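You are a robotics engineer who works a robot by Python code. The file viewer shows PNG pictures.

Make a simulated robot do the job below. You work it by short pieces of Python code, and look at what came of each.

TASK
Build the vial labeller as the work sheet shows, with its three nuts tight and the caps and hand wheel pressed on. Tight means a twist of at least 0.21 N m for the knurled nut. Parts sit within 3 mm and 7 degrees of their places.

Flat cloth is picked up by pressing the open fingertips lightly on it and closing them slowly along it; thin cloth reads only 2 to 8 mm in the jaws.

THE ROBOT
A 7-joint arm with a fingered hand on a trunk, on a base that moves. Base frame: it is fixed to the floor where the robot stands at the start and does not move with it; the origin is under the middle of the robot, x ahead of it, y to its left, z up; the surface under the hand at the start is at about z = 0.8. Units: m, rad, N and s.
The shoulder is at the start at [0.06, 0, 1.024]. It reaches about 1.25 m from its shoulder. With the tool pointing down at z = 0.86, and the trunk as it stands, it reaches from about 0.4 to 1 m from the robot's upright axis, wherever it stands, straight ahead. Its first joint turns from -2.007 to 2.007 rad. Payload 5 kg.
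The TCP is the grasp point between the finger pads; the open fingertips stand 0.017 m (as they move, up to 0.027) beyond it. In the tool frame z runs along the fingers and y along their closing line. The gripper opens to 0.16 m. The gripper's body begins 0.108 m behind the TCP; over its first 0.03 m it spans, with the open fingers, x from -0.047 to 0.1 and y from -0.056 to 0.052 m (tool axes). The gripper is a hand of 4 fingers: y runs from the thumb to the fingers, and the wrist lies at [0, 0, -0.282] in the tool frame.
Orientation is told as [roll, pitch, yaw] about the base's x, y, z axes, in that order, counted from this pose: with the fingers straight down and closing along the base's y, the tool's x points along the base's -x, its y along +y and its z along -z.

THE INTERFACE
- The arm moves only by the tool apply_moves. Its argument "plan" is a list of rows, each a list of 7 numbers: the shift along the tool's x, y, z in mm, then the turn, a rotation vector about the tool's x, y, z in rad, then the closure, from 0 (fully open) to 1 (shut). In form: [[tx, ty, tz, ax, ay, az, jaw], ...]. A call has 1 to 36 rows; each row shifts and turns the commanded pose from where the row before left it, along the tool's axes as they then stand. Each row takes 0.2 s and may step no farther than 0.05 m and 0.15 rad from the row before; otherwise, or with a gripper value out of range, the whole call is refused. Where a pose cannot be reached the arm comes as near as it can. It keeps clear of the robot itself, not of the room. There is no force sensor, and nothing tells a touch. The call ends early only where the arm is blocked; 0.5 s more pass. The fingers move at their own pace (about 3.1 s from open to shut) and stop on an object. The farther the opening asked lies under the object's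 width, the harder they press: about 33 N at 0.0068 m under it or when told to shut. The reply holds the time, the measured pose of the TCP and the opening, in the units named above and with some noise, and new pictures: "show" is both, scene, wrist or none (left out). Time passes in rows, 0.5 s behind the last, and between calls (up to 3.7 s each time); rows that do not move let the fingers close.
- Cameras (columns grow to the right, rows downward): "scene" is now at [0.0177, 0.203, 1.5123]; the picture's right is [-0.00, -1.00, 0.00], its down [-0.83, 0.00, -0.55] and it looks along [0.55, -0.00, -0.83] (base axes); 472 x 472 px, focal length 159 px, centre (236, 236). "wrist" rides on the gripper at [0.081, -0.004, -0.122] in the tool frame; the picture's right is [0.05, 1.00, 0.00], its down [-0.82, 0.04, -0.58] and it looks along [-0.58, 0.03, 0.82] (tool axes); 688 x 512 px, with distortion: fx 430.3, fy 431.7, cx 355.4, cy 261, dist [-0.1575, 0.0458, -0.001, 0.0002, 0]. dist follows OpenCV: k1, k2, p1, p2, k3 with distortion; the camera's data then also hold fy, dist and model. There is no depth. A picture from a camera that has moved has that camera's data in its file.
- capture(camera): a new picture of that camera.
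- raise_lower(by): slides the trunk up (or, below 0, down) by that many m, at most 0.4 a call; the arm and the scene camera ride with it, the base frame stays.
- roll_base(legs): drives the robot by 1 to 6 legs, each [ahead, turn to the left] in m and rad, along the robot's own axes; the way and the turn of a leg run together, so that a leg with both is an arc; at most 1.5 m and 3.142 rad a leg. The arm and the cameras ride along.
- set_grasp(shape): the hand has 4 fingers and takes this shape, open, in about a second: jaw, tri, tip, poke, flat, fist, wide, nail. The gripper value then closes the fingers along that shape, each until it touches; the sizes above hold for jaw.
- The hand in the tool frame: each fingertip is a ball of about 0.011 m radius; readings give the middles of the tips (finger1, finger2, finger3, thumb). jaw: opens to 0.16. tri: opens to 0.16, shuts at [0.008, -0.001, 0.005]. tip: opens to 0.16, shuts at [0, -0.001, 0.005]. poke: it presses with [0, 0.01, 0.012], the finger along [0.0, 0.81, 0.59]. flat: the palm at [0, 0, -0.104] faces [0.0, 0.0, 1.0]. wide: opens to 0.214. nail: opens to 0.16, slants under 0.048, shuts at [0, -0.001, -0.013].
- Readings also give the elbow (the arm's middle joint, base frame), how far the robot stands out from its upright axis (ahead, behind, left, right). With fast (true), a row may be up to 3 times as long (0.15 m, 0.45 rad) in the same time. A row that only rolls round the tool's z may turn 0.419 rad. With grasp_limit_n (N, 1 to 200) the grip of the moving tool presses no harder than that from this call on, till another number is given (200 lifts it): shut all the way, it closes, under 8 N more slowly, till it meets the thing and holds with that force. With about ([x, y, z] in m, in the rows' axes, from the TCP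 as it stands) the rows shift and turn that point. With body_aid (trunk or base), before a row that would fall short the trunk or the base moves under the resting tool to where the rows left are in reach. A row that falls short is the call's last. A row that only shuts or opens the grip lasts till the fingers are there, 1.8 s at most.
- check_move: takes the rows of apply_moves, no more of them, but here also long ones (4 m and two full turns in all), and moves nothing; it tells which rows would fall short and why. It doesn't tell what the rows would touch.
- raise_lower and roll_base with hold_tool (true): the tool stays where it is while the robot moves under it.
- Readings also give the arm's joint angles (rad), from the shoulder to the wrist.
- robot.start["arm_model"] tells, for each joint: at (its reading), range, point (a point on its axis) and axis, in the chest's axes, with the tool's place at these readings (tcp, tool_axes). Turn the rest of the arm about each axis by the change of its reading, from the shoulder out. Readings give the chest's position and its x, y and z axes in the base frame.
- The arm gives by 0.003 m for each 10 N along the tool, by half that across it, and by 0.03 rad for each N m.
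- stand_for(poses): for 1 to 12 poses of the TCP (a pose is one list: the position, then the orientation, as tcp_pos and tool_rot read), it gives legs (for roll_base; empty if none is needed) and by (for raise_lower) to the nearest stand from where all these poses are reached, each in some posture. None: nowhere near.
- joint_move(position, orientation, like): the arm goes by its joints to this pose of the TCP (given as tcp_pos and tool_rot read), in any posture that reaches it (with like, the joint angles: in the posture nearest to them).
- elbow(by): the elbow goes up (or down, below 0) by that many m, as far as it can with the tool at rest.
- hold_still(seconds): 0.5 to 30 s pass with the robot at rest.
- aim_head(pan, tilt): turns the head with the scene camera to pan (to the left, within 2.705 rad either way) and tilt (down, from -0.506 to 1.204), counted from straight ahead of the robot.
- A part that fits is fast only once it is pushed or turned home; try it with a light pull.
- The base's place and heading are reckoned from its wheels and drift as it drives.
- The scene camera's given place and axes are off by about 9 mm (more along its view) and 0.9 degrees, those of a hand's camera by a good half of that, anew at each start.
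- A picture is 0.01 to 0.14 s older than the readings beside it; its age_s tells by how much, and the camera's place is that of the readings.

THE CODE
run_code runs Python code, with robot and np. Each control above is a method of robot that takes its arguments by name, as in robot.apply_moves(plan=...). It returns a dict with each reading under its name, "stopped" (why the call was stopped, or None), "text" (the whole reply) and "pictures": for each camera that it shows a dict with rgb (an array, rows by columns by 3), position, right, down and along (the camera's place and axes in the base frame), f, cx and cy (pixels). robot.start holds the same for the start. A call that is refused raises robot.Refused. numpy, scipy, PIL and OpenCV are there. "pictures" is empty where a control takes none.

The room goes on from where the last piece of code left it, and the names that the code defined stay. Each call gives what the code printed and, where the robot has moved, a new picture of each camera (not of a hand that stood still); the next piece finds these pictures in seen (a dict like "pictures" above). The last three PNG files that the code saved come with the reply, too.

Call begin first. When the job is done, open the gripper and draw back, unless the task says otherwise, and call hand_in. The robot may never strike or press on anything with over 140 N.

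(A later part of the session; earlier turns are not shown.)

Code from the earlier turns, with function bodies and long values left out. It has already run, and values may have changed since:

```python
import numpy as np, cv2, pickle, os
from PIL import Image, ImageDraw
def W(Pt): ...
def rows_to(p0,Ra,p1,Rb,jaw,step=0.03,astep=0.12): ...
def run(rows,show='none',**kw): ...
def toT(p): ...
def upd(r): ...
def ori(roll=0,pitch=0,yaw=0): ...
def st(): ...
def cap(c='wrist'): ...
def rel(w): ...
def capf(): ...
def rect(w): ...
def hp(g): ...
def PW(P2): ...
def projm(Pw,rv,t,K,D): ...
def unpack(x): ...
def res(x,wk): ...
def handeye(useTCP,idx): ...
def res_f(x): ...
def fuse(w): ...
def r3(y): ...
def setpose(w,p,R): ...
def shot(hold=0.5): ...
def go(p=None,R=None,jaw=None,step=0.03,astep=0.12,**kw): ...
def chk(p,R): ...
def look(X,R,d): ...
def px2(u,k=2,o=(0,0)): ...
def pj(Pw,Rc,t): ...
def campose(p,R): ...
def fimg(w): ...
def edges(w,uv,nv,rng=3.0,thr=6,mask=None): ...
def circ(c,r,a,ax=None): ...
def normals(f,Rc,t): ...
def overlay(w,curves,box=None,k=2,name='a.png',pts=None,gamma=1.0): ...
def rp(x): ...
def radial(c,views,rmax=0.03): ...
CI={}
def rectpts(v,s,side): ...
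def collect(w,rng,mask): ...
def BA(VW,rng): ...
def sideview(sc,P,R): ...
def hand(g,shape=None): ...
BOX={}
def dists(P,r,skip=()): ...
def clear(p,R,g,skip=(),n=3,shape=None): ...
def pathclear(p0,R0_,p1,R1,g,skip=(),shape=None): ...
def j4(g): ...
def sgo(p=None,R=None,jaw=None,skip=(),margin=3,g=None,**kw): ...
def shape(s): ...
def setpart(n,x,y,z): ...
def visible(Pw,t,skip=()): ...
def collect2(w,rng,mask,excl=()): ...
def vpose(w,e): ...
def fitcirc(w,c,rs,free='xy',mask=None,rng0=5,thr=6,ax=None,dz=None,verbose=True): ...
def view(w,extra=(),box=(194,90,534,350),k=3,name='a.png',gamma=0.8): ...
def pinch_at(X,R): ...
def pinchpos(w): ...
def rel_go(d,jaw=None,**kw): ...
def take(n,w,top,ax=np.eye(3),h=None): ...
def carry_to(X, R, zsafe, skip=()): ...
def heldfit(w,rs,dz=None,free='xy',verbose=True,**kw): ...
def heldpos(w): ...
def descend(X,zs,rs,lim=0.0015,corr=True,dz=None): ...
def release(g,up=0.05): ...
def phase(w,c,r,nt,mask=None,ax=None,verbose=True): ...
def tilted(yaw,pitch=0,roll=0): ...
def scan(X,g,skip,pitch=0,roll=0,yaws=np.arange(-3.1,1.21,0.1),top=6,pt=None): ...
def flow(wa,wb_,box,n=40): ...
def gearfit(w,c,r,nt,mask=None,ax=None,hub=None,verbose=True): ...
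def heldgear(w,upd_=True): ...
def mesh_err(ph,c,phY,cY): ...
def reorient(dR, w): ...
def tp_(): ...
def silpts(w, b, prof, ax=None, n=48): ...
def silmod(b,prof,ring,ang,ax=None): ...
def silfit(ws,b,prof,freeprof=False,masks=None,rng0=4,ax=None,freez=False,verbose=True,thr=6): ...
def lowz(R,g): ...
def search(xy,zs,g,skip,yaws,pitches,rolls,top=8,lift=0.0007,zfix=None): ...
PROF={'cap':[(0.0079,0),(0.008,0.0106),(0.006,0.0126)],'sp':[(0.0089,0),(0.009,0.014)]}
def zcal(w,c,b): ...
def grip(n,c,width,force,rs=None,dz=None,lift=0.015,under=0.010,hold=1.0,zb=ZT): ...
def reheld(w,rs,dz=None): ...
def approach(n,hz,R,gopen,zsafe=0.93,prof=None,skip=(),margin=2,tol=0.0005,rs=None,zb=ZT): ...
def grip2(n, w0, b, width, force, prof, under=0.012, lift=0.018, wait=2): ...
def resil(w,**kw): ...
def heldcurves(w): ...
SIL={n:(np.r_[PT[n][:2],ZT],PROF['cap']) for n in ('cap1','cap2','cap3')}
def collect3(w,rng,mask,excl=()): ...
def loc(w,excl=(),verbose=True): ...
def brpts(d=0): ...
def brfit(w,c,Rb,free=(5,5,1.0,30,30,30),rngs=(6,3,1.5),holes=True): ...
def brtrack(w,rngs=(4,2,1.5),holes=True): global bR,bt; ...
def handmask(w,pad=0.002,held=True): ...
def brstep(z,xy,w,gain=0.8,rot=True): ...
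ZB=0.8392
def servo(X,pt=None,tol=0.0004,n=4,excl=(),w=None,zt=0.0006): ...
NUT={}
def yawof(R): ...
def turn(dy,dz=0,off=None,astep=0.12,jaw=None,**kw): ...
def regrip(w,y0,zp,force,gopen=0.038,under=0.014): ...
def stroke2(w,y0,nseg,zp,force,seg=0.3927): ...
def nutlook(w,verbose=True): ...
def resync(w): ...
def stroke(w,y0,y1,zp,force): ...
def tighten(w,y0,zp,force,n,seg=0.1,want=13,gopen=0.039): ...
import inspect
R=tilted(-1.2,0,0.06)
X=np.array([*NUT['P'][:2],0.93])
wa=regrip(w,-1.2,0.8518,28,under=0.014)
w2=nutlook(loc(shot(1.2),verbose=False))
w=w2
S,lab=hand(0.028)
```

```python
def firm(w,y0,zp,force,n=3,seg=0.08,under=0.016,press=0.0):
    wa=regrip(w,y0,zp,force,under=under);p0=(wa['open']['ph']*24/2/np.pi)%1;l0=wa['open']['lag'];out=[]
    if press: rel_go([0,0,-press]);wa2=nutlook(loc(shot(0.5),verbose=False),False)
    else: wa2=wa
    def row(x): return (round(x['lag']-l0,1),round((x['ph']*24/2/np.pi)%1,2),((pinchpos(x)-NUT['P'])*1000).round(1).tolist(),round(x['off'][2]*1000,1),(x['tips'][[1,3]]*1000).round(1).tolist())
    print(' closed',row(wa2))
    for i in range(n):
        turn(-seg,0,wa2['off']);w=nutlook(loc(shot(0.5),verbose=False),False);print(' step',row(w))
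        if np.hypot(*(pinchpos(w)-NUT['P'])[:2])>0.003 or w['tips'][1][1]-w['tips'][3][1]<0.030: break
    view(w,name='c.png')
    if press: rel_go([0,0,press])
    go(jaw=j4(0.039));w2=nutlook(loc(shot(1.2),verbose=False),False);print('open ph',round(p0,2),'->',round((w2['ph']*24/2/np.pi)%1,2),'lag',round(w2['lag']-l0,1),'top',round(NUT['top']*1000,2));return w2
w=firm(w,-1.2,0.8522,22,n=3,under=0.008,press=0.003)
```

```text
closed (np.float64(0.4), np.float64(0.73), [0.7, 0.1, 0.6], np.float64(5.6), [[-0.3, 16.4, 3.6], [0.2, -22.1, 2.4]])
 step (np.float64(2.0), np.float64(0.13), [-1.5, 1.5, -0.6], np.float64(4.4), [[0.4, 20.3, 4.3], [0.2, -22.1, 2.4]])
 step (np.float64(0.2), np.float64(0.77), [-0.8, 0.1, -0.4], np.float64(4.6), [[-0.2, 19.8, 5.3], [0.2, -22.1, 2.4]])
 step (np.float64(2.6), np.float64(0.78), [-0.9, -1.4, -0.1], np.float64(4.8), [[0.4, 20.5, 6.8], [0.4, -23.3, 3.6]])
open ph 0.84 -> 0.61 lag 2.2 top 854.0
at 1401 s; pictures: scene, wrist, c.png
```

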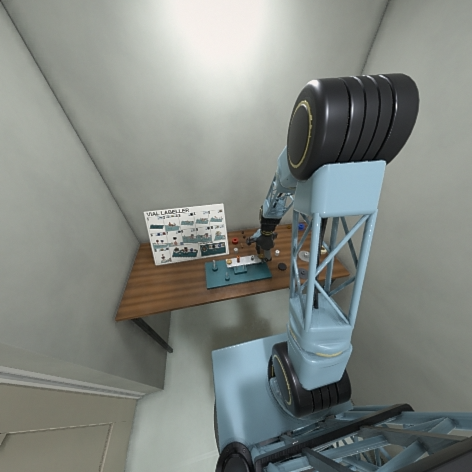

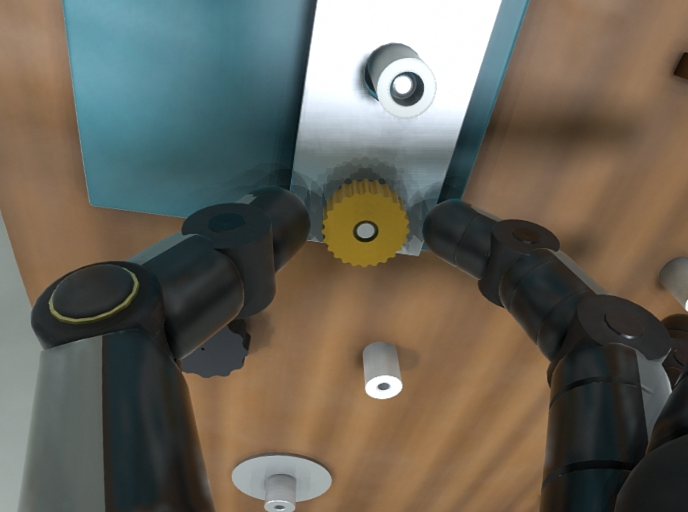

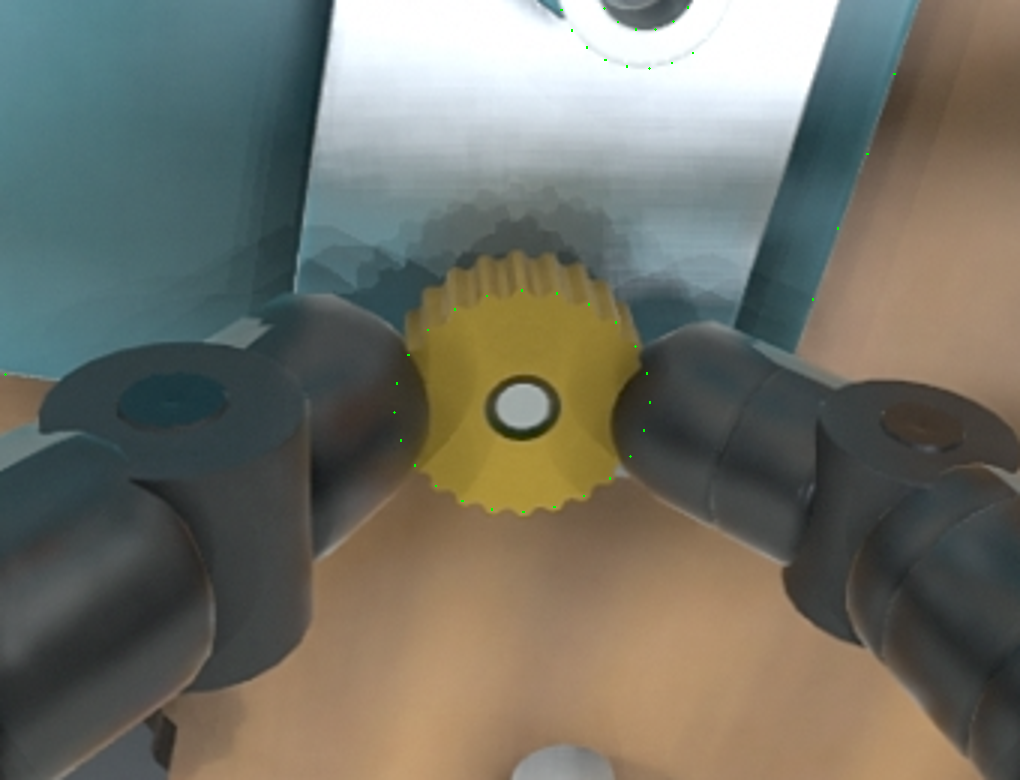

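```python
def firm(w,y0,zp,force,n=3,seg=0.08,under=0.016,press=0.0,hold=0,keep=None):
    wa=regrip(w,y0,zp,force,under=under);p0=(wa['open']['ph']*24/2/np.pi)%1;l0=wa['open']['lag'];out=[];ws=[wa['open'],wa]
    if press: rel_go([0,0,-press]);wa2=nutlook(loc(shot(0.5),verbose=False),False);ws.append(wa2)
    else: wa2=wa
    def row(x): return f"lag {x['lag']-l0:5.1f} q7 {x['q'][6]:.3f} ph {(x['ph']*24/2/np.pi)%1:.2f} pinch {((pinchpos(x)-NUT['P'])*1000).round(1).tolist()} offz {x['off'][2]*1000:.1f} tips {(x['tips'][[1,3]]*1000).round(1).tolist()}"
    print(' open  ',row(wa['open']));print(' closed',row(wa))
    if press: print(' press ',row(wa2))
    for i in range(n):
        turn(-seg,0,wa2['off']);w=nutlook(loc(shot(hold),verbose=False),False);print(' step  ',row(w));ws.append(w)
        if np.hypot(*(pinchpos(w)-NUT['P'])[:2])>0.003 or w['tips'][1][1]-w['tips'][3][1]<0.030: break
    if press: rel_go([0,0,press])
    go(jaw=j4(0.039));w2=nutlook(loc(shot(1.2),verbose=False),False);print(' open  ',row(w2),'top',round(NUT['top']*1000,2));ws.append(w2);w2['ws']=ws;return w2
w=firm(w,-1.2,0.8535,18,n=8,seg=0.04,under=0.006,press=0.0)
ims=[np.array(view(x,name=None,box=(304,170,424,280),k=3)) for x in w['ws']]
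while len(ims)%4: ims.append(ims[-1]*0)
Image.fromarray(np.vstack([np.hstack(ims[i:i+4]) for i in range(0,len(ims),4)])).save('a.png')
```

```text
open   lag   0.0 q7 -0.620 ph 0.60 pinch [0.6, -0.1, -0.2] offz 0.2 tips [[-0.1, 30.0, 5.9], [-0.7, -31.1, 3.3]]
 closed lag  -0.7 q7 -0.618 ph 0.45 pinch [-0.0, -0.2, 0.6] offz 1.0 tips [[0.1, 20.9, 6.1], [0.2, -24.0, 4.5]]
 step   lag   1.0 q7 -0.581 ph 0.39 pinch [-0.1, -0.1, 0.9] offz 1.3 tips [[-0.2, 22.6, 5.6], [0.4, -26.6, 3.9]]
 step   lag   6.6 q7 -0.545 ph 0.32 pinch [-0.3, 0.3, 0.4] offz 0.8 tips [[-0.9, 20.7, 6.4], [-0.2, -23.8, 3.8]]
 step   lag   1.3 q7 -0.503 ph 0.33 pinch [-0.3, -0.9, 0.9] offz 1.3 tips [[-0.9, 20.7, 6.4], [-0.2, -23.8, 3.8]]
 step   lag   2.4 q7 -0.473 ph 0.93 pinch [0.2, 0.4, 1.1] offz 1.5 tips [[-0.3, 22.0, 5.9], [0.3, -25.4, 3.9]]
 step   lag   1.8 q7 -0.424 ph 0.85 pinch [0.4, 0.6, -0.2] offz 0.2 tips [[0.4, 17.2, 4.1], [0.2, -22.7, 3.2]]
 step   lag   5.8 q7 -0.391 ph 0.72 pinch [-0.2, 0.0, 0.3] offz 0.7 tips [[0.3, 21.1, 5.8], [-0.5, -23.1, 4.0]]
 step   lag   6.4 q7 -0.353 ph 0.51 pinch [0.4, 0.4, -0.4] offz 0.0 tips [[-0.1, 17.1, 4.3], [0.1, -22.7, 2.7]]
 step   lag   2.3 q7 -0.304 ph 0.40 pinch [0.2, 0.6, 0.1] offz 0.6 tips [[-0.6, 21.0, 6.0], [-0.1, -23.6, 4.5]]
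 open   lag   2.7 q7 -0.307 ph 0.36 pinch [1.0, 0.7, -1.9] offz -1.5 tips [[0.3, 31.0, 5.6], [0.1, -31.7, 4.4]] top 853.9
at 1419 s; pictures: scene, wrist, a.png
```

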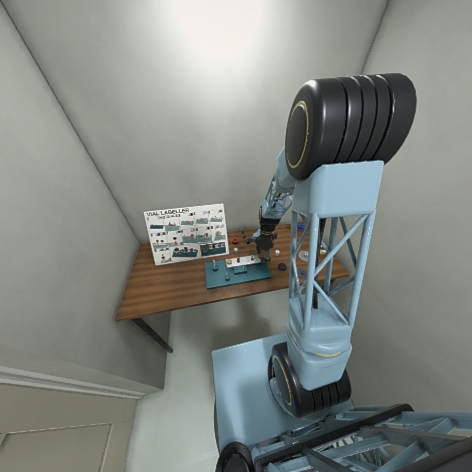

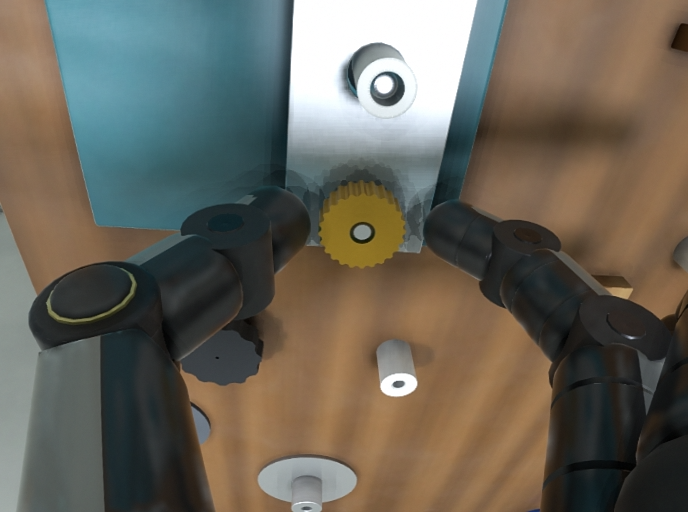

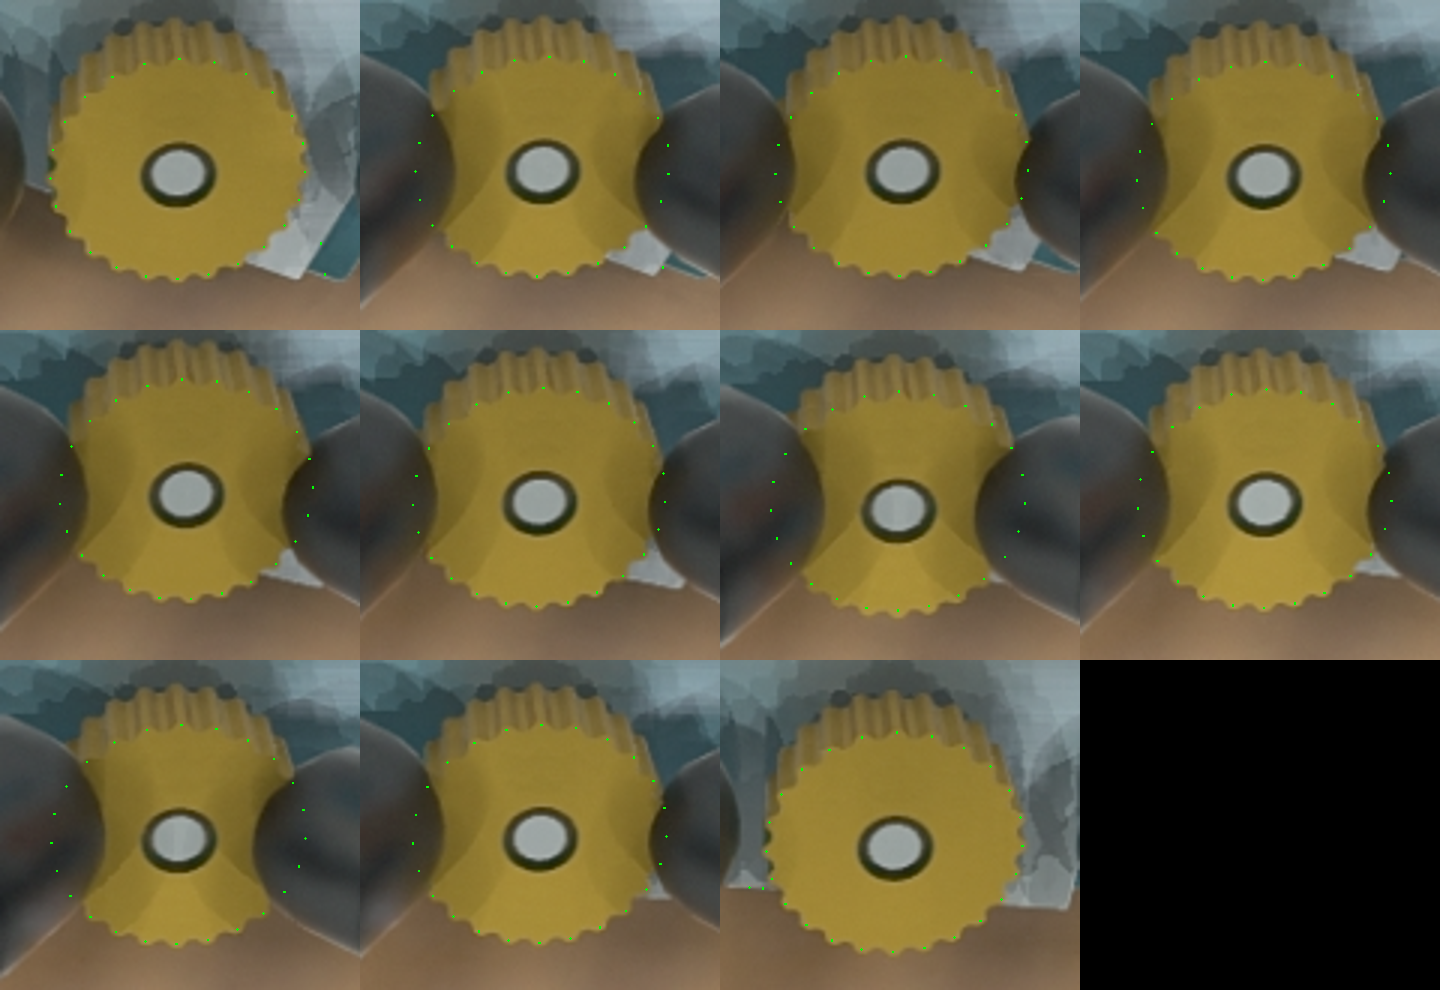

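```python
w=firm(w,-1.0,0.8558,20,n=12,seg=0.08,under=0.014,press=0.0)
ims=[np.array(view(x,name=None,box=(294,170,434,280),k=2)) for x in w['ws']]
while len(ims)%4: ims.append(ims[-1]*0)
Image.fromarray(np.vstack([np.hstack(ims[i:i+4]) for i in range(0,len(ims),4)])).save('a.png')
```

```text
open   lag   0.0 q7 -0.810 ph 0.36 pinch [-0.1, -0.2, 2.1] offz 0.6 tips [[0.1, 28.7, 6.6], [0.1, -31.7, 4.4]]
 closed lag   0.0 q7 -0.812 ph 0.35 pinch [-0.5, -0.5, 2.0] offz 0.5 tips [[-0.3, 20.6, 6.1], [-0.9, -23.6, 3.4]]
 step   lag   7.8 q7 -0.745 ph 0.34 pinch [-0.4, -0.4, 2.5] offz 0.9 tips [[-0.3, 20.6, 6.1], [-0.9, -23.6, 3.4]]
 step   lag  17.2 q7 -0.679 ph 0.33 pinch [0.1, -0.8, 2.1] offz 0.6 tips [[0.1, 20.7, 4.5], [-0.9, -23.6, 3.4]]
 step   lag  10.1 q7 -0.597 ph 0.33 pinch [0.4, -2.1, 3.2] offz 1.6 tips [[-0.1, 20.1, 4.3], [-0.9, -23.6, 3.4]]
 step   lag  11.5 q7 -0.524 ph 0.33 pinch [0.7, -3.5, 4.4] offz 2.8 tips [[-0.8, 17.0, 3.7], [-0.9, -23.6, 3.4]]
 open   lag   3.7 q7 -0.513 ph 0.35 pinch [0.3, -1.0, 1.3] offz -0.3 tips [[-0.1, 31.4, 5.8], [-0.1, -31.6, 4.2]] top 853.86
at 1433 s; pictures: scene, wrist, a.png
```

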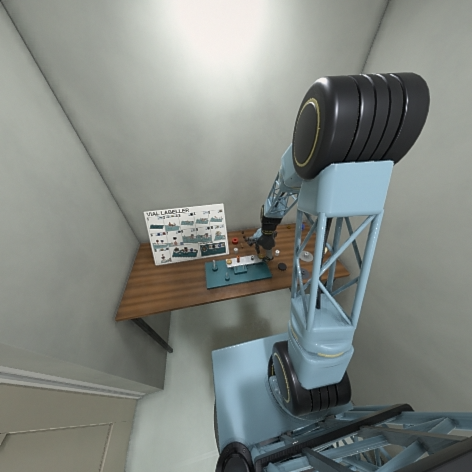

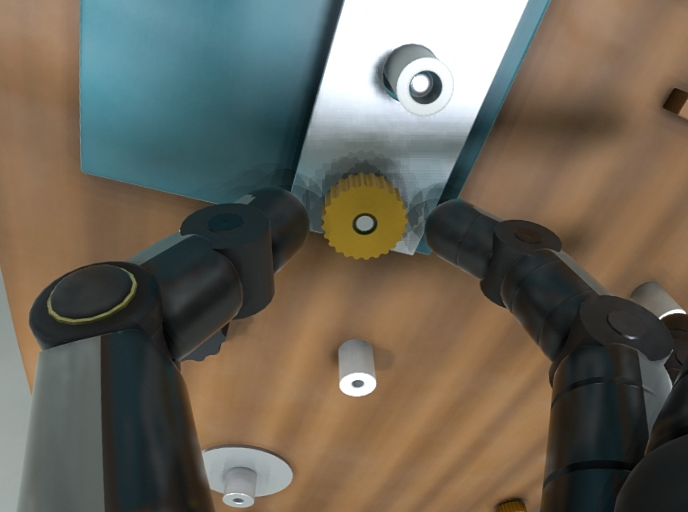

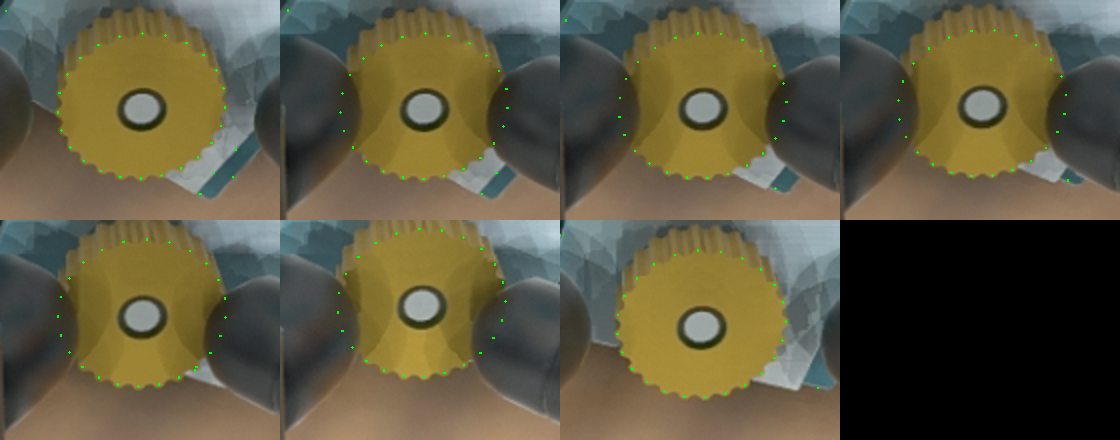

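```python
rel_go([0,0,0.075]);w=loc(shot());resync(w)
for y in np.arange(-3.0,1.7,0.1):
    o=[]
    for ro in (0.06,):
        R=tilted(y,0,ro)
        o.append([clear(pinch_at([*CI['sL'][:2],0.8558],R),R,g,('nut3','sL','bridge','sp1','sp2'),1) for g in (0.039,0.024)])
    print(round(y,1),o)
```

```text
loc P [395.1 -74.6 935.4] off [-0.22  0.1   0.07] E [ 0.3  0.  -0.6  0.2  0.3 -0.5] sd [0.11 0.12 0.24] n 156 med 0.2 gap 0.0399
-3.0 [[[(-13.1, 'org', 'finger2')], [(-11.0, 'org', 'finger2')]]]
-2.9 [[[(-8.1, 'org', 'finger2')], [(-7.6, 'org', 'finger2')]]]
-2.8 [[[(-3.2, 'org', 'finger2')], [(-3.3, 'org', 'finger2')]]]
-2.7 [[[(1.6, 'org', 'finger2')], [(1.1, 'org', 'finger2')]]]
-2.6 [[[(6.4, 'org', 'finger2')], [(5.5, 'org', 'finger2')]]]
-2.5 [[[(10.8, 'org', 'finger')], [(9.8, 'org', 'finger2')]]]
-2.4 [[[(14.7, 'org', 'finger')], [(13.9, 'org', 'finger2')]]]
-2.3 [[[(17.1, 'org', 'fnail')], [(16.6, 'org', 'fnail')]]]
-2.2 [[[(18.2, 'sheet', 'spareD')], [(18.0, 'org', 'fnail')]]]
-2.1 [[[(8.1, 'sheet', 'spareM')], [(8.1, 'sheet', 'spareM')]]]
-2.0 [[[(0.6, 'sheet', 'spareM')], [(0.6, 'sheet', 'spareM')]]]
-1.9 [[[(-3.5, 'sheet', 'spare')], [(-3.5, 'sheet', 'spare')]]]
-1.8 [[[(-4.3, 'sheet', 'spare')], [(-4.3, 'sheet', 'spare')]]]
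-1.7 [[[(-3.8, 'sheet', 'spare')], [(-3.8, 'sheet', 'spare')]]]
-1.6 [[[(-2.2, 'sheet', 'spare')], [(-2.2, 'sheet', 'spare')]]]
-1.5 [[[(-1.4, 'sheet', 'spare')], [(-1.4, 'sheet', 'spare')]]]
-1.4 [[[(-4.1, 'sheet', 'spare')], [(-4.1, 'sheet', 'spare')]]]
-1.3 [[[(-4.1, 'sheet', 'spare')], [(-4.1, 'sheet', 'spare')]]]
-1.2 [[[(-2.9, 'sheet', 'spare')], [(-2.9, 'sheet', 'spare')]]]
-1.1 [[[(-2.6, 'gM', 'thumb2')], [(-0.9, 'sheet', 'spare')]]]
-1.0 [[[(-2.7, 'gM', 'thumb2')], [(2.2, 'sheet', 'spare')]]]
-0.9 [[[(-0.9, 'gM', 'thumb2')], [(3.7, 'gM', 'thumb2')]]]
-0.8 [[[(1.6, 'block', 'tnail')], [(6.0, 'gM', 'thumb2')]]]
-0.7 [[[(3.6, 'block', 'tnail')], [(8.2, 'block', 'tnail')]]]
-0.6 [[[(5.5, 'org', 'thumb2')], [(5.2, 'org', 'thumb2')]]]
-0.5 [[[(1.1, 'org', 'thumb2')], [(1.1, 'org', 'thumb2')]]]
-0.4 [[[(-3.6, 'org', 'thumb2')], [(-2.9, 'org', 'thumb2')]]]
-0.3 [[[(-8.4, 'org', 'thumb2')], [(-6.8, 'org', 'thumb2')]]]
-0.2 [[[(-13.1, 'org', 'thumb2')], [(-10.0, 'org', 'thumb2')]]]
-0.1 [[[(-15.6, 'org', 'thumb2')], [(-12.5, 'org', 'thumb2')]]]
0.0 [[[(-17.1, 'org', 'thumb2')], [(-13.3, 'org', 'thumb2')]]]
0.1 [[[(-15.2, 'org', 'thumb2')], [(-12.1, 'org', 'thumb2')]]]
0.2 [[[(-12.2, 'org', 'thumb2')], [(-9.4, 'org', 'thumb2')]]]
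0.3 [[[(-7.5, 'org', 'thumb2')], [(-6.1, 'org', 'thumb2')]]]
0.4 [[[(-4.9, 'sp', 'spareD')], [(-4.9, 'sp', 'spareD')]]]
0.5 [[[(-5.5, 'sp', 'spareD')], [(-5.5, 'sp', 'spareD')]]]
0.6 [[[(-0.9, 'sp', 'spareD')], [(-0.9, 'sp', 'spareD')]]]
0.7 [[[(6.1, 'sp', 'spareD')], [(6.1, 'sp', 'spareD')]]]
0.8 [[[(3.1, 'gL', 'spareD')], [(3.1, 'gL', 'spareD')]]]
0.9 [[[(-3.7, 'gL', 'spareD')], [(-3.7, 'gL', 'spareD')]]]
1.0 [[[(-4.9, 'gL', 'spareD')], [(-4.9, 'gL', 'spareD')]]]
1.1 [[[(0.8, 'gL', 'spareD')], [(0.8, 'gL', 'spareD')]]]
1.2 [[[(8.8, 'gL', 'spareD')], [(8.8, 'gL', 'spareD')]]]
1.3 [[[(13.9, 'gL', 'spareD')], [(13.9, 'gL', 'spareD')]]]
1.4 [[[(5.4, 'gL', 'spareD')], [(5.4, 'gL', 'spareD')]]]
1.5 [[[(-2.1, 'gL', 'spareD')], [(-2.1, 'gL', 'spareD')]]]
1.6 [[[(-5.4, 'gL', 'spareD')], [(-5.4, 'gL', 'spareD')]]]
at 1434 s; pictures: scene, wrist
```

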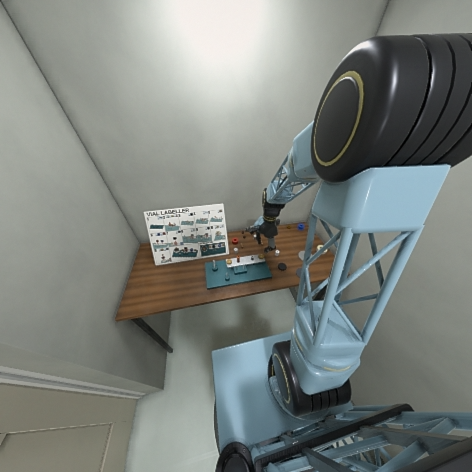

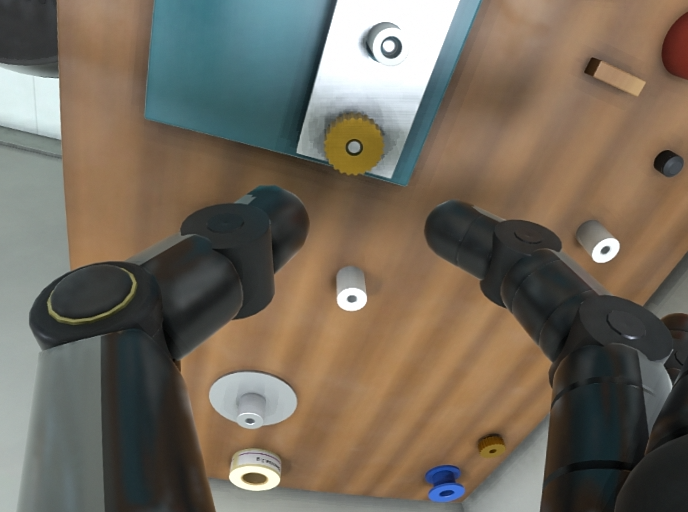

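```python
NUT['P']=np.array(CI['sL'][:3]);NUT['top']=0.8542
R=tilted(-2.2,0,0.06)
X=np.array([*NUT['P'][:2],0.93])
sgo(pinch_at([*CI['sR'][:2],0.93],R),R,astep=0.1)
sgo(pinch_at(X,R),R,jaw=j4(0.039),astep=0.1)
X[2]=0.88;sgo(pinch_at(X,R),R,skip=('nut3','sL'),step=0.015)
w=servo(X,n=2)
rel_go([0,0,-0.024],step=0.006)
w=nutlook(loc(shot()))
def mosaic(ws,box=(294,170,434,280),k=2,name='a.png',nc=4):
    ims=[np.array(view(x,name=None,box=box,k=k)) for x in ws]
    while len(ims)%nc: ims.append(ims[-1]*0)
    Image.fromarray(np.vstack([np.hstack(ims[i:i+nc]) for i in range(0,len(ims),nc)])).save(name)
w=firm(w,-2.2,0.8558,20,n=5,seg=0.07,under=0.014,press=0.0)
mosaic(w['ws'])
```

```text
servo err [-1.11  0.45  0.33]
 servo err [-0.16  0.27  0.48]
loc P [395.5 105.4 860.4] off [-0.08 -0.43 -0.8 ] E [ 0.8 -0.1 -0.3  0.4 -0.3  1.8] sd [0.07 0.07 0.11] n 223 med 0.39 gap 0.0399
yaw -2.2002 lagyaw -0.2 top 853.99 lat 0.04 ph 0.416 pinch [-0.6  -0.24  1.37] offz -0.80 gap 39.9 q7 0.836
Traceback (most recent call last):
  File "code108", line 14, in <module>
    w=firm(w,-2.2,0.8558,20,n=5,seg=0.07,under=0.014,press=0.0)
  File "code105", line 2, in firm
    wa=regrip(w,y0,zp,force,under=under);p0=(wa['open']['ph']*24/2/np.pi)%1;l0=wa['open']['lag'];out=[];ws=[wa['open'],wa]
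  File "code79", line 3, in regrip
    turn(y0-yawof(CMD['R']),0,off,astep=0.15)
    ~~~~^^^^^^^^^^^^^^^^^^^^^^^^^^^^^^^^^^^^^
AttributeError: 'NoneType' object has no attribute 'get'
at 1443 s; pictures: scene, wrist
```

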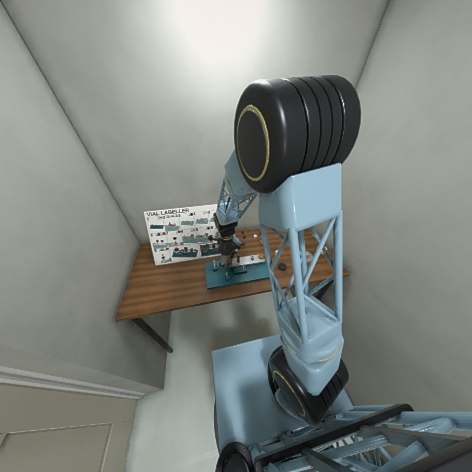

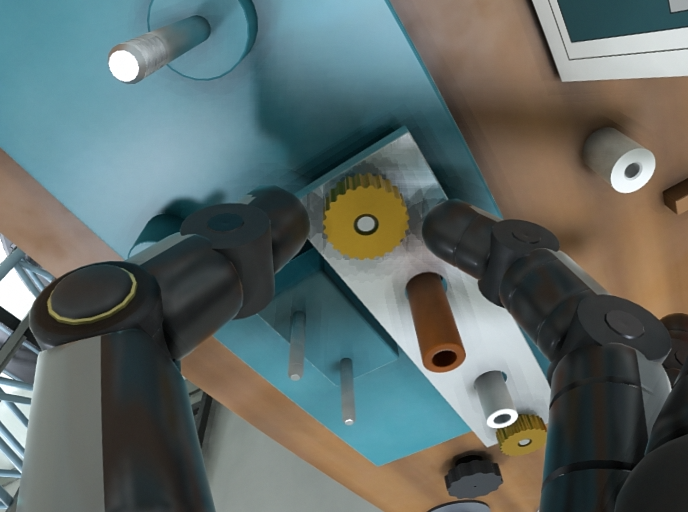

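```python
w=firm(w,-2.19,0.8558,20,n=5,seg=0.07,under=0.014,press=0.0)
mosaic(w['ws'])
```

```text
open   lag   0.0 q7 0.827 ph 0.41 pinch [0.5, -0.1, 2.3] offz -0.4 tips [[-0.4, 29.9, 6.2], [-0.1, -31.6, 4.2]]
 closed lag   2.9 q7 0.827 ph 0.40 pinch [0.3, 0.1, 2.4] offz -0.3 tips [[0.1, 20.3, 5.8], [-0.1, -25.5, 3.4]]
 step   lag   6.7 q7 0.892 ph 0.40 pinch [0.3, 0.1, 2.7] offz 0.0 tips [[0.1, 20.3, 5.8], [-0.1, -25.5, 3.4]]
 step   lag   6.3 q7 0.956 ph 0.39 pinch [0.1, -0.4, 2.7] offz 0.0 tips [[0.1, 20.3, 5.8], [-0.1, -25.5, 3.4]]
 step   lag   2.6 q7 1.028 ph 0.39 pinch [0.7, 0.5, 3.5] offz 0.9 tips [[0.1, 20.3, 5.8], [-0.7, -24.4, 3.0]]
 step   lag   1.1 q7 1.094 ph 0.39 pinch [0.4, 0.3, 4.4] offz 1.8 tips [[0.1, 20.3, 5.8], [-0.2, -23.7, 3.7]]
 step   lag   0.9 q7 1.159 ph 0.37 pinch [0.5, 0.2, 4.0] offz 1.4 tips [[0.1, 20.3, 5.8], [0.5, -24.7, 3.2]]
 open   lag  -0.3 q7 1.159 ph 0.41 pinch [0.5, 0.3, 1.7] offz -0.9 tips [[0.4, 29.7, 6.4], [-0.1, -33.1, 4.1]] top 854.22
at 1455 s; pictures: scene, wrist, a.png
```

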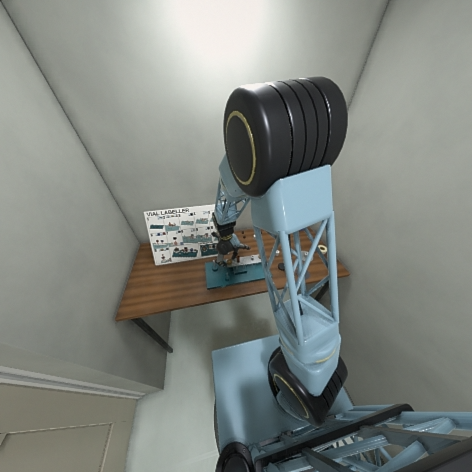

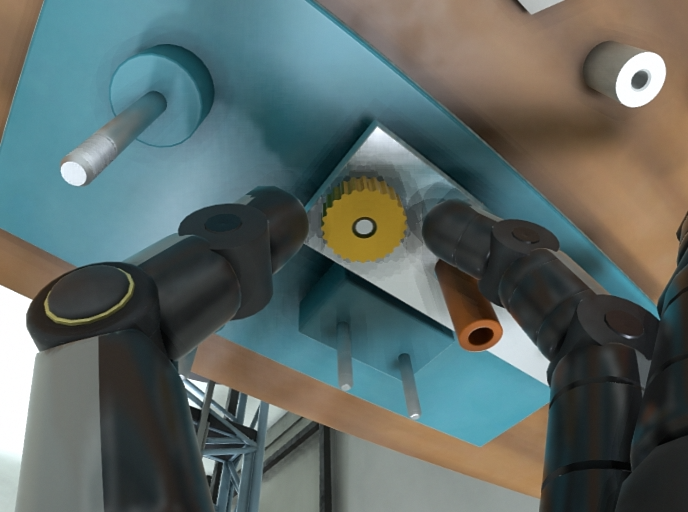

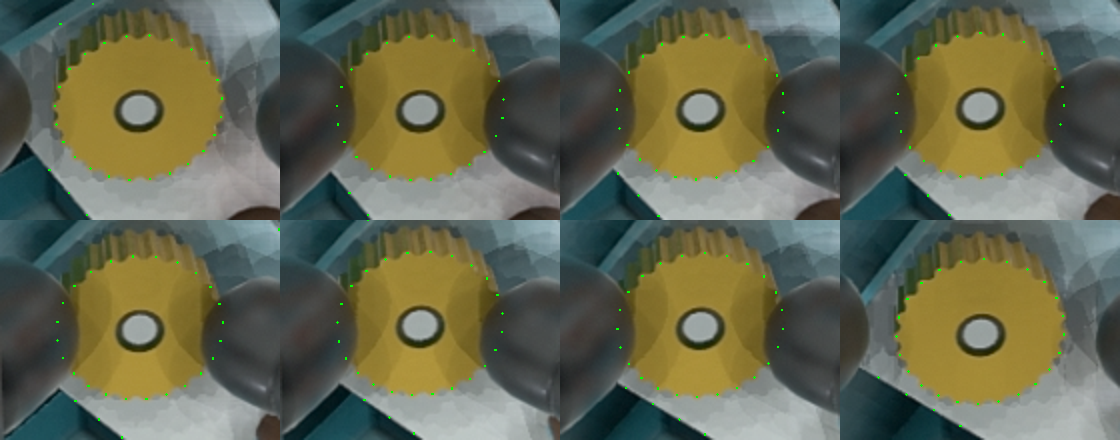

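```python
w=firm(w,-2.19,0.8540,18,n=8,seg=0.045,under=0.006,press=0.0)
mosaic(w['ws'])
print([x['gap'] for x in w['ws']])
```

```text
open   lag   0.0 q7 0.834 ph 0.41 pinch [0.4, 0.5, 0.4] offz -0.9 tips [[0.4, 29.7, 6.4], [0.1, -32.1, 4.5]]
 closed lag   1.5 q7 0.834 ph 0.41 pinch [-0.0, 0.5, 0.9] offz -0.4 tips [[-0.3, 20.5, 5.8], [0.2, -24.4, 2.5]]
 step   lag   4.1 q7 0.866 ph 0.40 pinch [0.3, 0.3, 1.1] offz -0.2 tips [[0.1, 23.1, 6.5], [-0.2, -25.1, 3.5]]
 step   lag   1.9 q7 0.909 ph 0.39 pinch [0.6, 0.8, 0.9] offz -0.4 tips [[-0.5, 20.6, 5.8], [0.7, -24.9, 4.3]]
 step   lag   0.9 q7 0.948 ph 0.58 pinch [0.3, 0.4, 0.6] offz -0.8 tips [[0.0, 19.0, 6.4], [-0.5, -22.5, 4.2]]
 step   lag   0.9 q7 0.986 ph 0.01 pinch [-0.1, 0.6, 1.1] offz -0.2 tips [[0.1, 23.2, 6.4], [-0.3, -25.4, 4.6]]
 step   lag   3.0 q7 1.025 ph 0.98 pinch [0.7, 0.4, 0.3] offz -1.0 tips [[-0.5, 17.9, 4.9], [0.1, -21.8, 3.4]]
 step   lag   3.2 q7 1.079 ph 0.94 pinch [0.0, 0.5, 0.6] offz -0.7 tips [[-0.4, 20.8, 5.8], [-0.6, -22.8, 3.4]]
 step   lag   2.7 q7 1.121 ph 0.84 pinch [-0.4, 0.0, 0.9] offz -0.4 tips [[0.1, 22.2, 6.2], [0.2, -24.9, 4.6]]
 step   lag   0.8 q7 1.164 ph 0.84 pinch [-0.1, 0.1, -0.0] offz -1.4 tips [[0.1, 22.2, 6.2], [0.1, -24.2, 4.1]]
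 open   lag   2.1 q7 1.164 ph 0.85 pinch [-0.1, 0.2, 0.0] offz -1.3 tips [[0.3, 30.4, 5.8], [-0.2, -32.0, 4.5]] top 854.25
[0.0392, 0.0228, 0.0246, 0.0224, 0.0211, 0.0243, 0.0217, 0.0214, 0.0239, 0.0226, 0.0388]
at 1474 s; pictures: scene, wrist, a.png
```

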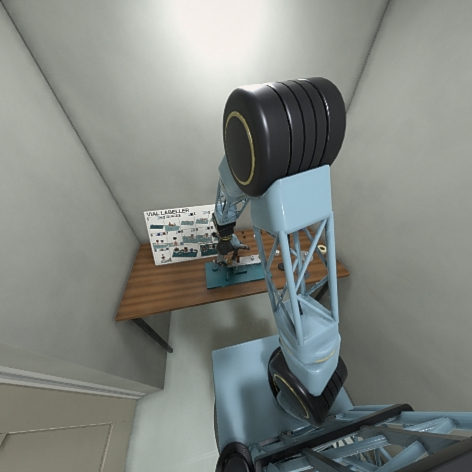

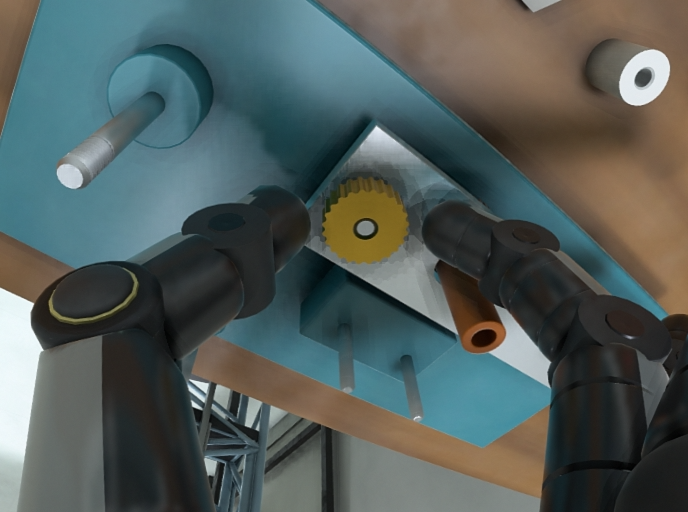

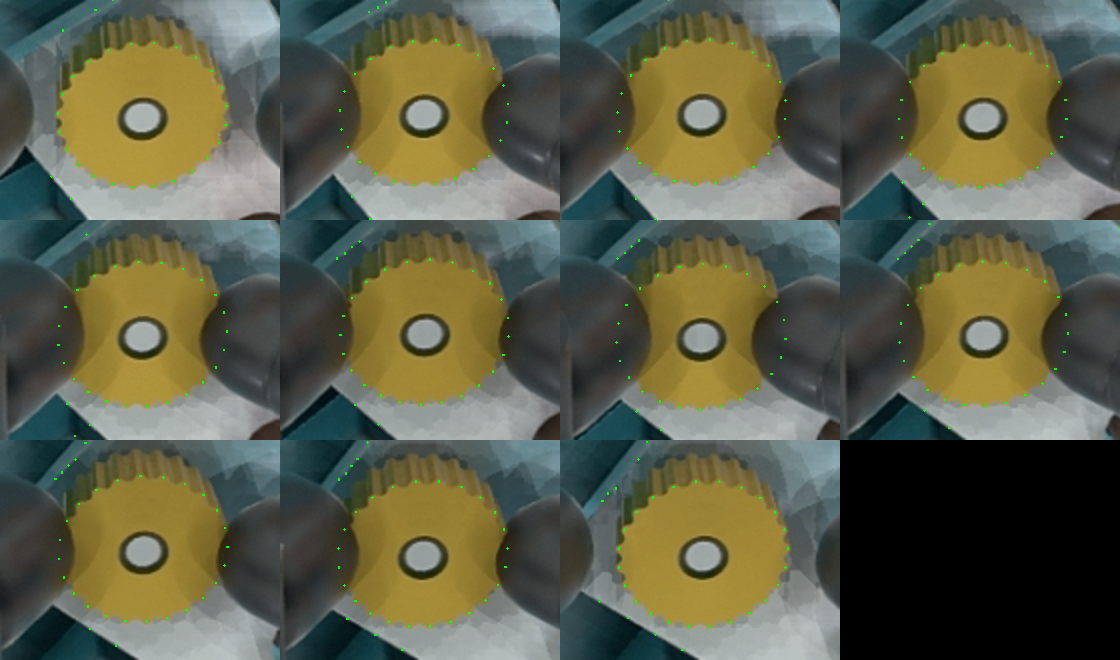

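```python
w=firm(w,-2.19,0.8546,30,n=7,seg=0.05,under=0.020,press=0.0)
mosaic(w['ws'])
print([x['gap'] for x in w['ws']])
```

```text
open   lag   0.0 q7 0.827 ph 0.85 pinch [0.0, 0.0, 0.6] offz -0.8 tips [[0.3, 30.4, 5.8], [-0.2, -32.0, 4.5]]
 closed lag  -1.0 q7 0.817 ph 0.88 pinch [-1.0, 0.7, 7.0] offz 5.7 tips [[-0.5, 16.8, 5.3], [0.7, -12.9, -0.1]]
 step   lag  10.5 q7 0.857 ph 0.83 pinch [-1.1, 0.5, 7.1] offz 5.7 tips [[-0.5, 16.8, 5.3], [-0.4, -14.7, 0.1]]
 step   lag  13.2 q7 0.897 ph 0.87 pinch [-1.2, -0.0, 7.2] offz 5.9 tips [[-0.9, 16.2, 6.0], [-0.4, -14.7, 0.1]]
 step   lag  10.6 q7 0.955 ph 0.88 pinch [-1.5, -0.3, 7.5] offz 6.1 tips [[-0.3, 16.3, 5.1], [-0.4, -14.7, 0.1]]
 step   lag  10.0 q7 0.995 ph 0.88 pinch [-1.7, -0.7, 7.5] offz 6.2 tips [[-0.3, 16.3, 5.1], [-0.4, -14.7, 0.1]]
 step   lag  13.2 q7 1.044 ph 0.89 pinch [-1.8, -1.0, 7.8] offz 6.4 tips [[-0.3, 16.3, 5.1], [-0.4, -14.7, 0.1]]
 step   lag  12.3 q7 1.089 ph 0.75 pinch [-1.8, -0.9, 7.8] offz 6.4 tips [[-0.3, 16.3, 5.1], [-0.4, -14.7, 0.1]]
 step   lag  17.4 q7 1.129 ph 0.58 pinch [-1.9, -0.8, 7.8] offz 6.5 tips [[-0.3, 16.3, 5.1], [-0.4, -14.7, 0.1]]
 open   lag  -3.8 q7 1.155 ph 0.58 pinch [0.0, 0.5, 0.9] offz -0.4 tips [[0.0, 29.9, 6.4], [-0.2, -33.1, 4.0]] top 854.14
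[0.0388, 0.0174, 0.0177, 0.0173, 0.0174, 0.0167, 0.017, 0.0166, 0.0166, 0.0382]
at 1485 s; pictures: scene, wrist, a.png
```

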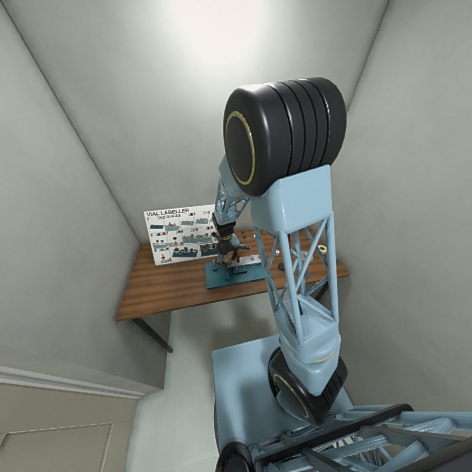

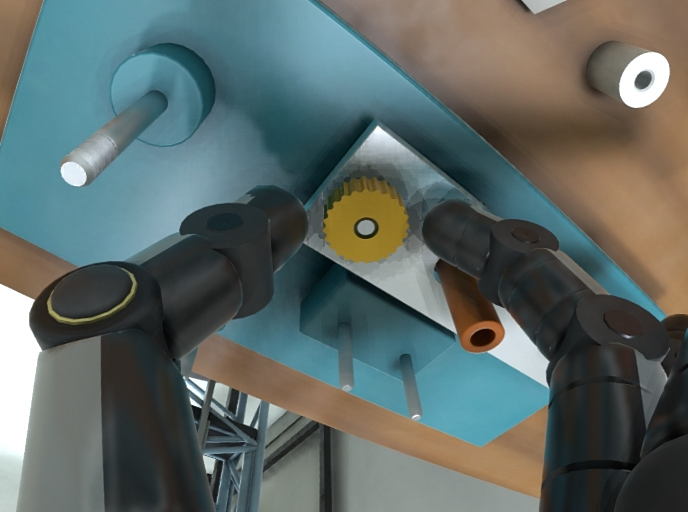

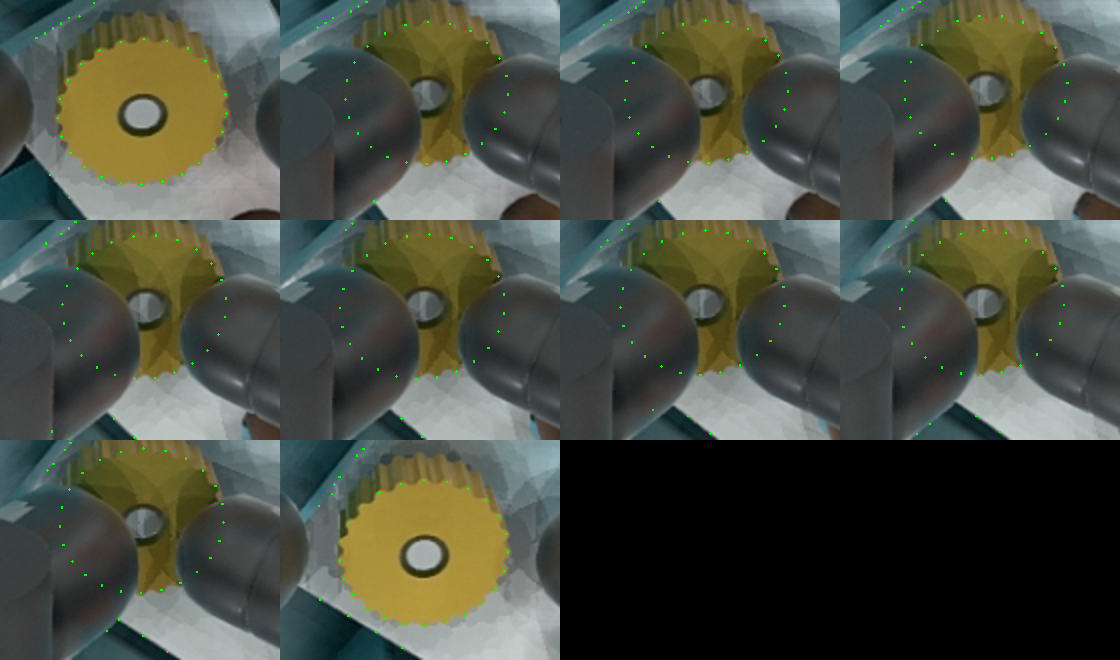

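```python
rel_go([0,0,0.08]);w=loc(shot());resync(w)
Y=np.arange(-3.0,1.15,0.1)
def best(X,g,skip,pitches=(0,),rolls=(0.05,),yaws=Y,top=6):
    o=[]
    for pt_ in pitches:
        for ro in rolls:
            for y in yaws:
                R=tilted(y,pt_,ro);o.append((clear(pinch_at(X,R),R,g,skip,1)[0],round(float(y),2),pt_,ro))
    o.sort(reverse=True)
    for x in o[:top]: print('  ',x)
    return o
print('red pick');o=best([0.5817,0.0354,0.820],0.052,('red','table'),pitches=(0,-0.15),top=10)
print('red place');o=best([0.396,0.0561,ZB+0.0205],0.050,('org','pO','bridge'),pitches=(0,-0.15),top=12)
print('blue pick');o=best([0.6289,-0.4555,0.822],0.056,('blue','table'),pitches=(0,-0.15,-0.3),top=10)
print('blue place');o=best([0.3951,-0.0237,ZB+0.0225],0.054,('wht','pW','bridge'),pitches=(0,-0.15),top=12)
print(SIL.keys(),PROF)
```

```text
loc P [395.6 106.5 939.5] off [-0.93  0.18 -0.56] E [ 1.1  0.2 -0.2 -0.7 -0.5  0.3] sd [0.11 0.11 0.14] n 219 med 0.34 gap 0.0382
red pick
   ((-17.3, 'sheet', 'cam'), -1.5, 0, 0.05)
   ((-18.5, 'wallB', 'spare'), -1.4, 0, 0.05)
   ((-18.7, 'sheet', 'spareD'), 1.1, -0.15, 0.05)
   ((-20.1, 'sheet', 'spare'), -1.3, 0, 0.05)
   ((-20.3, 'sheet', 'thumb2'), -2.6, 0, 0.05)
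   ((-21.3, 'sheet', 'spareD'), 1.1, 0, 0.05)
   ((-21.7, 'sheet', 'cam'), -1.5, -0.15, 0.05)
   ((-23.1, 'sheet', 'cam'), -1.6, 0, 0.05)
   ((-23.2, 'sheet', 'palm'), -1.4, -0.15, 0.05)
   ((-23.4, 'sheet', 'thumb2'), -2.7, 0, 0.05)
red place
   ((8.2, 'gM', 'finger2'), 0.8, 0, 0.05)
   ((5.9, 'gM', 'finger2'), 0.8, -0.15, 0.05)
   ((4.7, 'block', 'tnail'), -0.7, -0.15, 0.05)
   ((4.7, 'block', 'tnail'), -2.4, -0.15, 0.05)
   ((4.5, 'block', 'tnail'), -0.7, 0, 0.05)
   ((4.4, 'block', 'tnail'), -0.8, 0, 0.05)
   ((4.4, 'block', 'tnail'), -2.3, 0, 0.05)
   ((4.4, 'block', 'tnail'), -2.4, 0, 0.05)
   ((4.1, 'block', 'tnail'), -2.3, -0.15, 0.05)
   ((4.0, 'nut3', 'finger'), -0.6, 0, 0.05)
   ((3.9, 'nut3', 'finger'), -0.6, -0.15, 0.05)
   ((3.9, 'block', 'tnail'), -0.8, -0.15, 0.05)
blue pick
   ((10.7, 'wallB', 'wrist'), 0.4, 0, 0.05)
   ((10.7, 'nut1', 'spareD'), -0.2, -0.3, 0.05)
   ((9.5, 'wallR', 'thumb2'), -0.1, -0.3, 0.05)
   ((9.5, 'wallB', 'wrist'), 0.5, 0, 0.05)
   ((8.8, 'nut1', 'spareD'), -0.2, -0.15, 0.05)
   ((8.3, 'wallB', 'wrist'), 0.6, 0, 0.05)
   ((7.6, 'wallR', 'thumb2'), 0.0, -0.3, 0.05)
   ((7.2, 'wallB', 'wrist'), 0.7, 0, 0.05)
   ((6.5, 'nut1', 'spareD'), 0.3, 0, 0.05)
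   ((6.4, 'wallR', 'thumb2'), 0.1, -0.3, 0.05)
blue place
   ((28.3, 'plate', 'tnail'), -1.4, 0, 0.05)
   ((28.3, 'plate', 'tnail'), -1.5, 0, 0.05)
   ((28.3, 'plate', 'tnail'), -1.6, 0, 0.05)
   ((28.3, 'plate', 'tnail'), -1.7, 0, 0.05)
   ((28.3, 'plate', 'tnail'), -1.8, 0, 0.05)
   ((27.8, 'plate', 'tnail'), -1.4, -0.15, 0.05)
   ((27.8, 'plate', 'tnail'), -1.5, -0.15, 0.05)
   ((27.8, 'plate', 'tnail'), -1.6, -0.15, 0.05)
   ((27.8, 'plate', 'tnail'), -1.7, -0.15, 0.05)
   ((27.8, 'plate', 'tnail'), -1.8, -0.15, 0.05)
   ((27.8, 'nut2', 'thumb'), -1.3, 0, 0.05)
   ((27.5, 'gR', 'thumb2'), -1.9, 0, 0.05)
dict_keys(['cap1', 'cap2', 'cap3', 'sp1']) {'cap': [(0.0079, 0), (0.008, 0.0106), (0.006, 0.0126)], 'sp': [(0.0089, 0), (0.009, 0.014)]}
at 1487 s; pictures: scene, wrist
```

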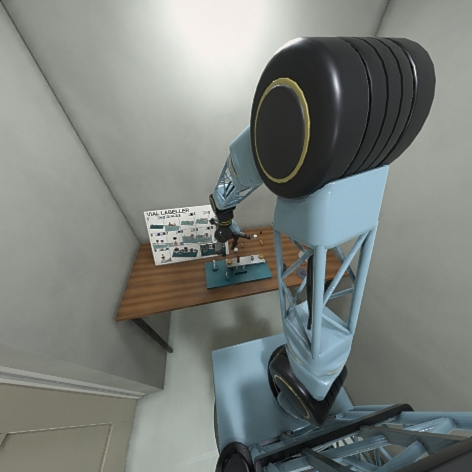

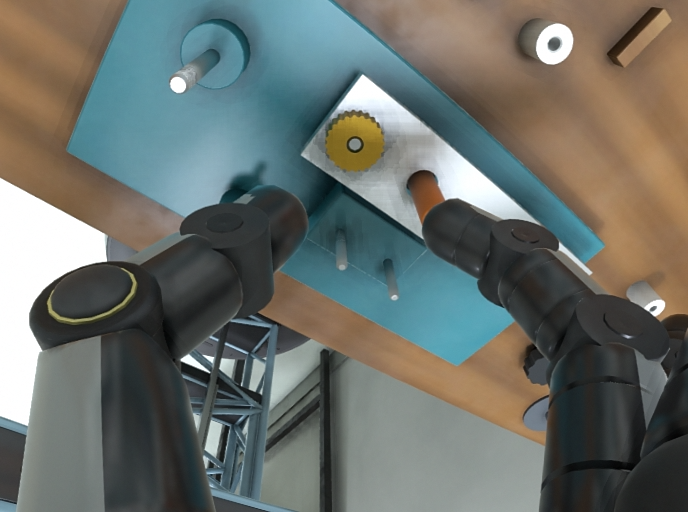

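```python
print(tilted(0,0.3,0).round(2),tilted(1.57,0.3,0).round(2))
Y2=np.arange(-3.1,1.8,0.1)
print('red pick');o=best([0.5817,0.0354,0.820],0.050,('red','table'),pitches=(-0.6,-0.45,-0.3,-0.15,0.15,0.3,0.45,0.6),yaws=Y2,top=25)
```

```text
[[-0.96  0.   -0.3 ]
 [ 0.    1.    0.  ]
 [ 0.3   0.   -0.96]] [[-0.   -1.   -0.  ]
 [-0.96  0.   -0.3 ]
 [ 0.3   0.   -0.96]]
red pick
   ((6.3, 'sheet', 'spareD'), 1.4, -0.45, 0.05)
   ((5.2, 'wr1', 'spareD'), 1.5, -0.45, 0.05)
   ((5.1, 'plate', 'spare'), 1.5, -0.6, 0.05)
   ((4.5, 'wr1', 'spareD'), 1.6, -0.6, 0.05)
   ((4.4, 'wr1', 'spareD'), 1.7, -0.6, 0.05)
   ((4.4, 'wr1', 'spareD'), 1.5, -0.3, 0.05)
   ((4.3, 'wr1', 'spareD'), 1.5, -0.15, 0.05)
   ((3.4, 'cap1', 'spareD'), -2.3, 0.45, 0.05)
   ((3.1, 'sheet', 'spareD'), 1.4, -0.3, 0.05)
   ((2.9, 'wallB', 'spare'), -2.2, 0.45, 0.05)
   ((2.9, 'plate', 'spare'), 1.4, -0.6, 0.05)
   ((2.5, 'cap1', 'spareD'), -2.4, 0.45, 0.05)
   ((2.4, 'cap1', 'spareD'), -2.3, 0.6, 0.05)
   ((2.2, 'sheet', 'thumb2'), -2.5, 0.6, 0.05)
   ((2.2, 'cap2', 'spareD'), -2.2, 0.6, 0.05)
   ((1.8, 'wr1', 'spareD'), 1.6, -0.45, 0.05)
   ((1.8, 'cap1', 'spareD'), -2.4, 0.6, 0.05)
   ((1.1, 'wr1', 'spareD'), 1.7, -0.45, 0.05)
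   ((0.4, 'sheet', 'spareD'), 1.4, -0.15, 0.05)
   ((-0.6, 'wr1', 'spareD'), 1.6, -0.3, 0.05)
   ((-1.2, 'wr1', 'spareD'), 1.3, -0.6, 0.05)
   ((-1.4, 'sheet', 'cam'), -2.4, 0.3, 0.05)
   ((-1.9, 'wr1', 'spareD'), 1.6, -0.15, 0.05)
   ((-2.2, 'sheet', 'spareD'), 1.3, -0.45, 0.05)
   ((-2.3, 'wr1', 'spareD'), 1.7, -0.3, 0.05)
at 1487 s; pictures: none, as the robot has not moved
```

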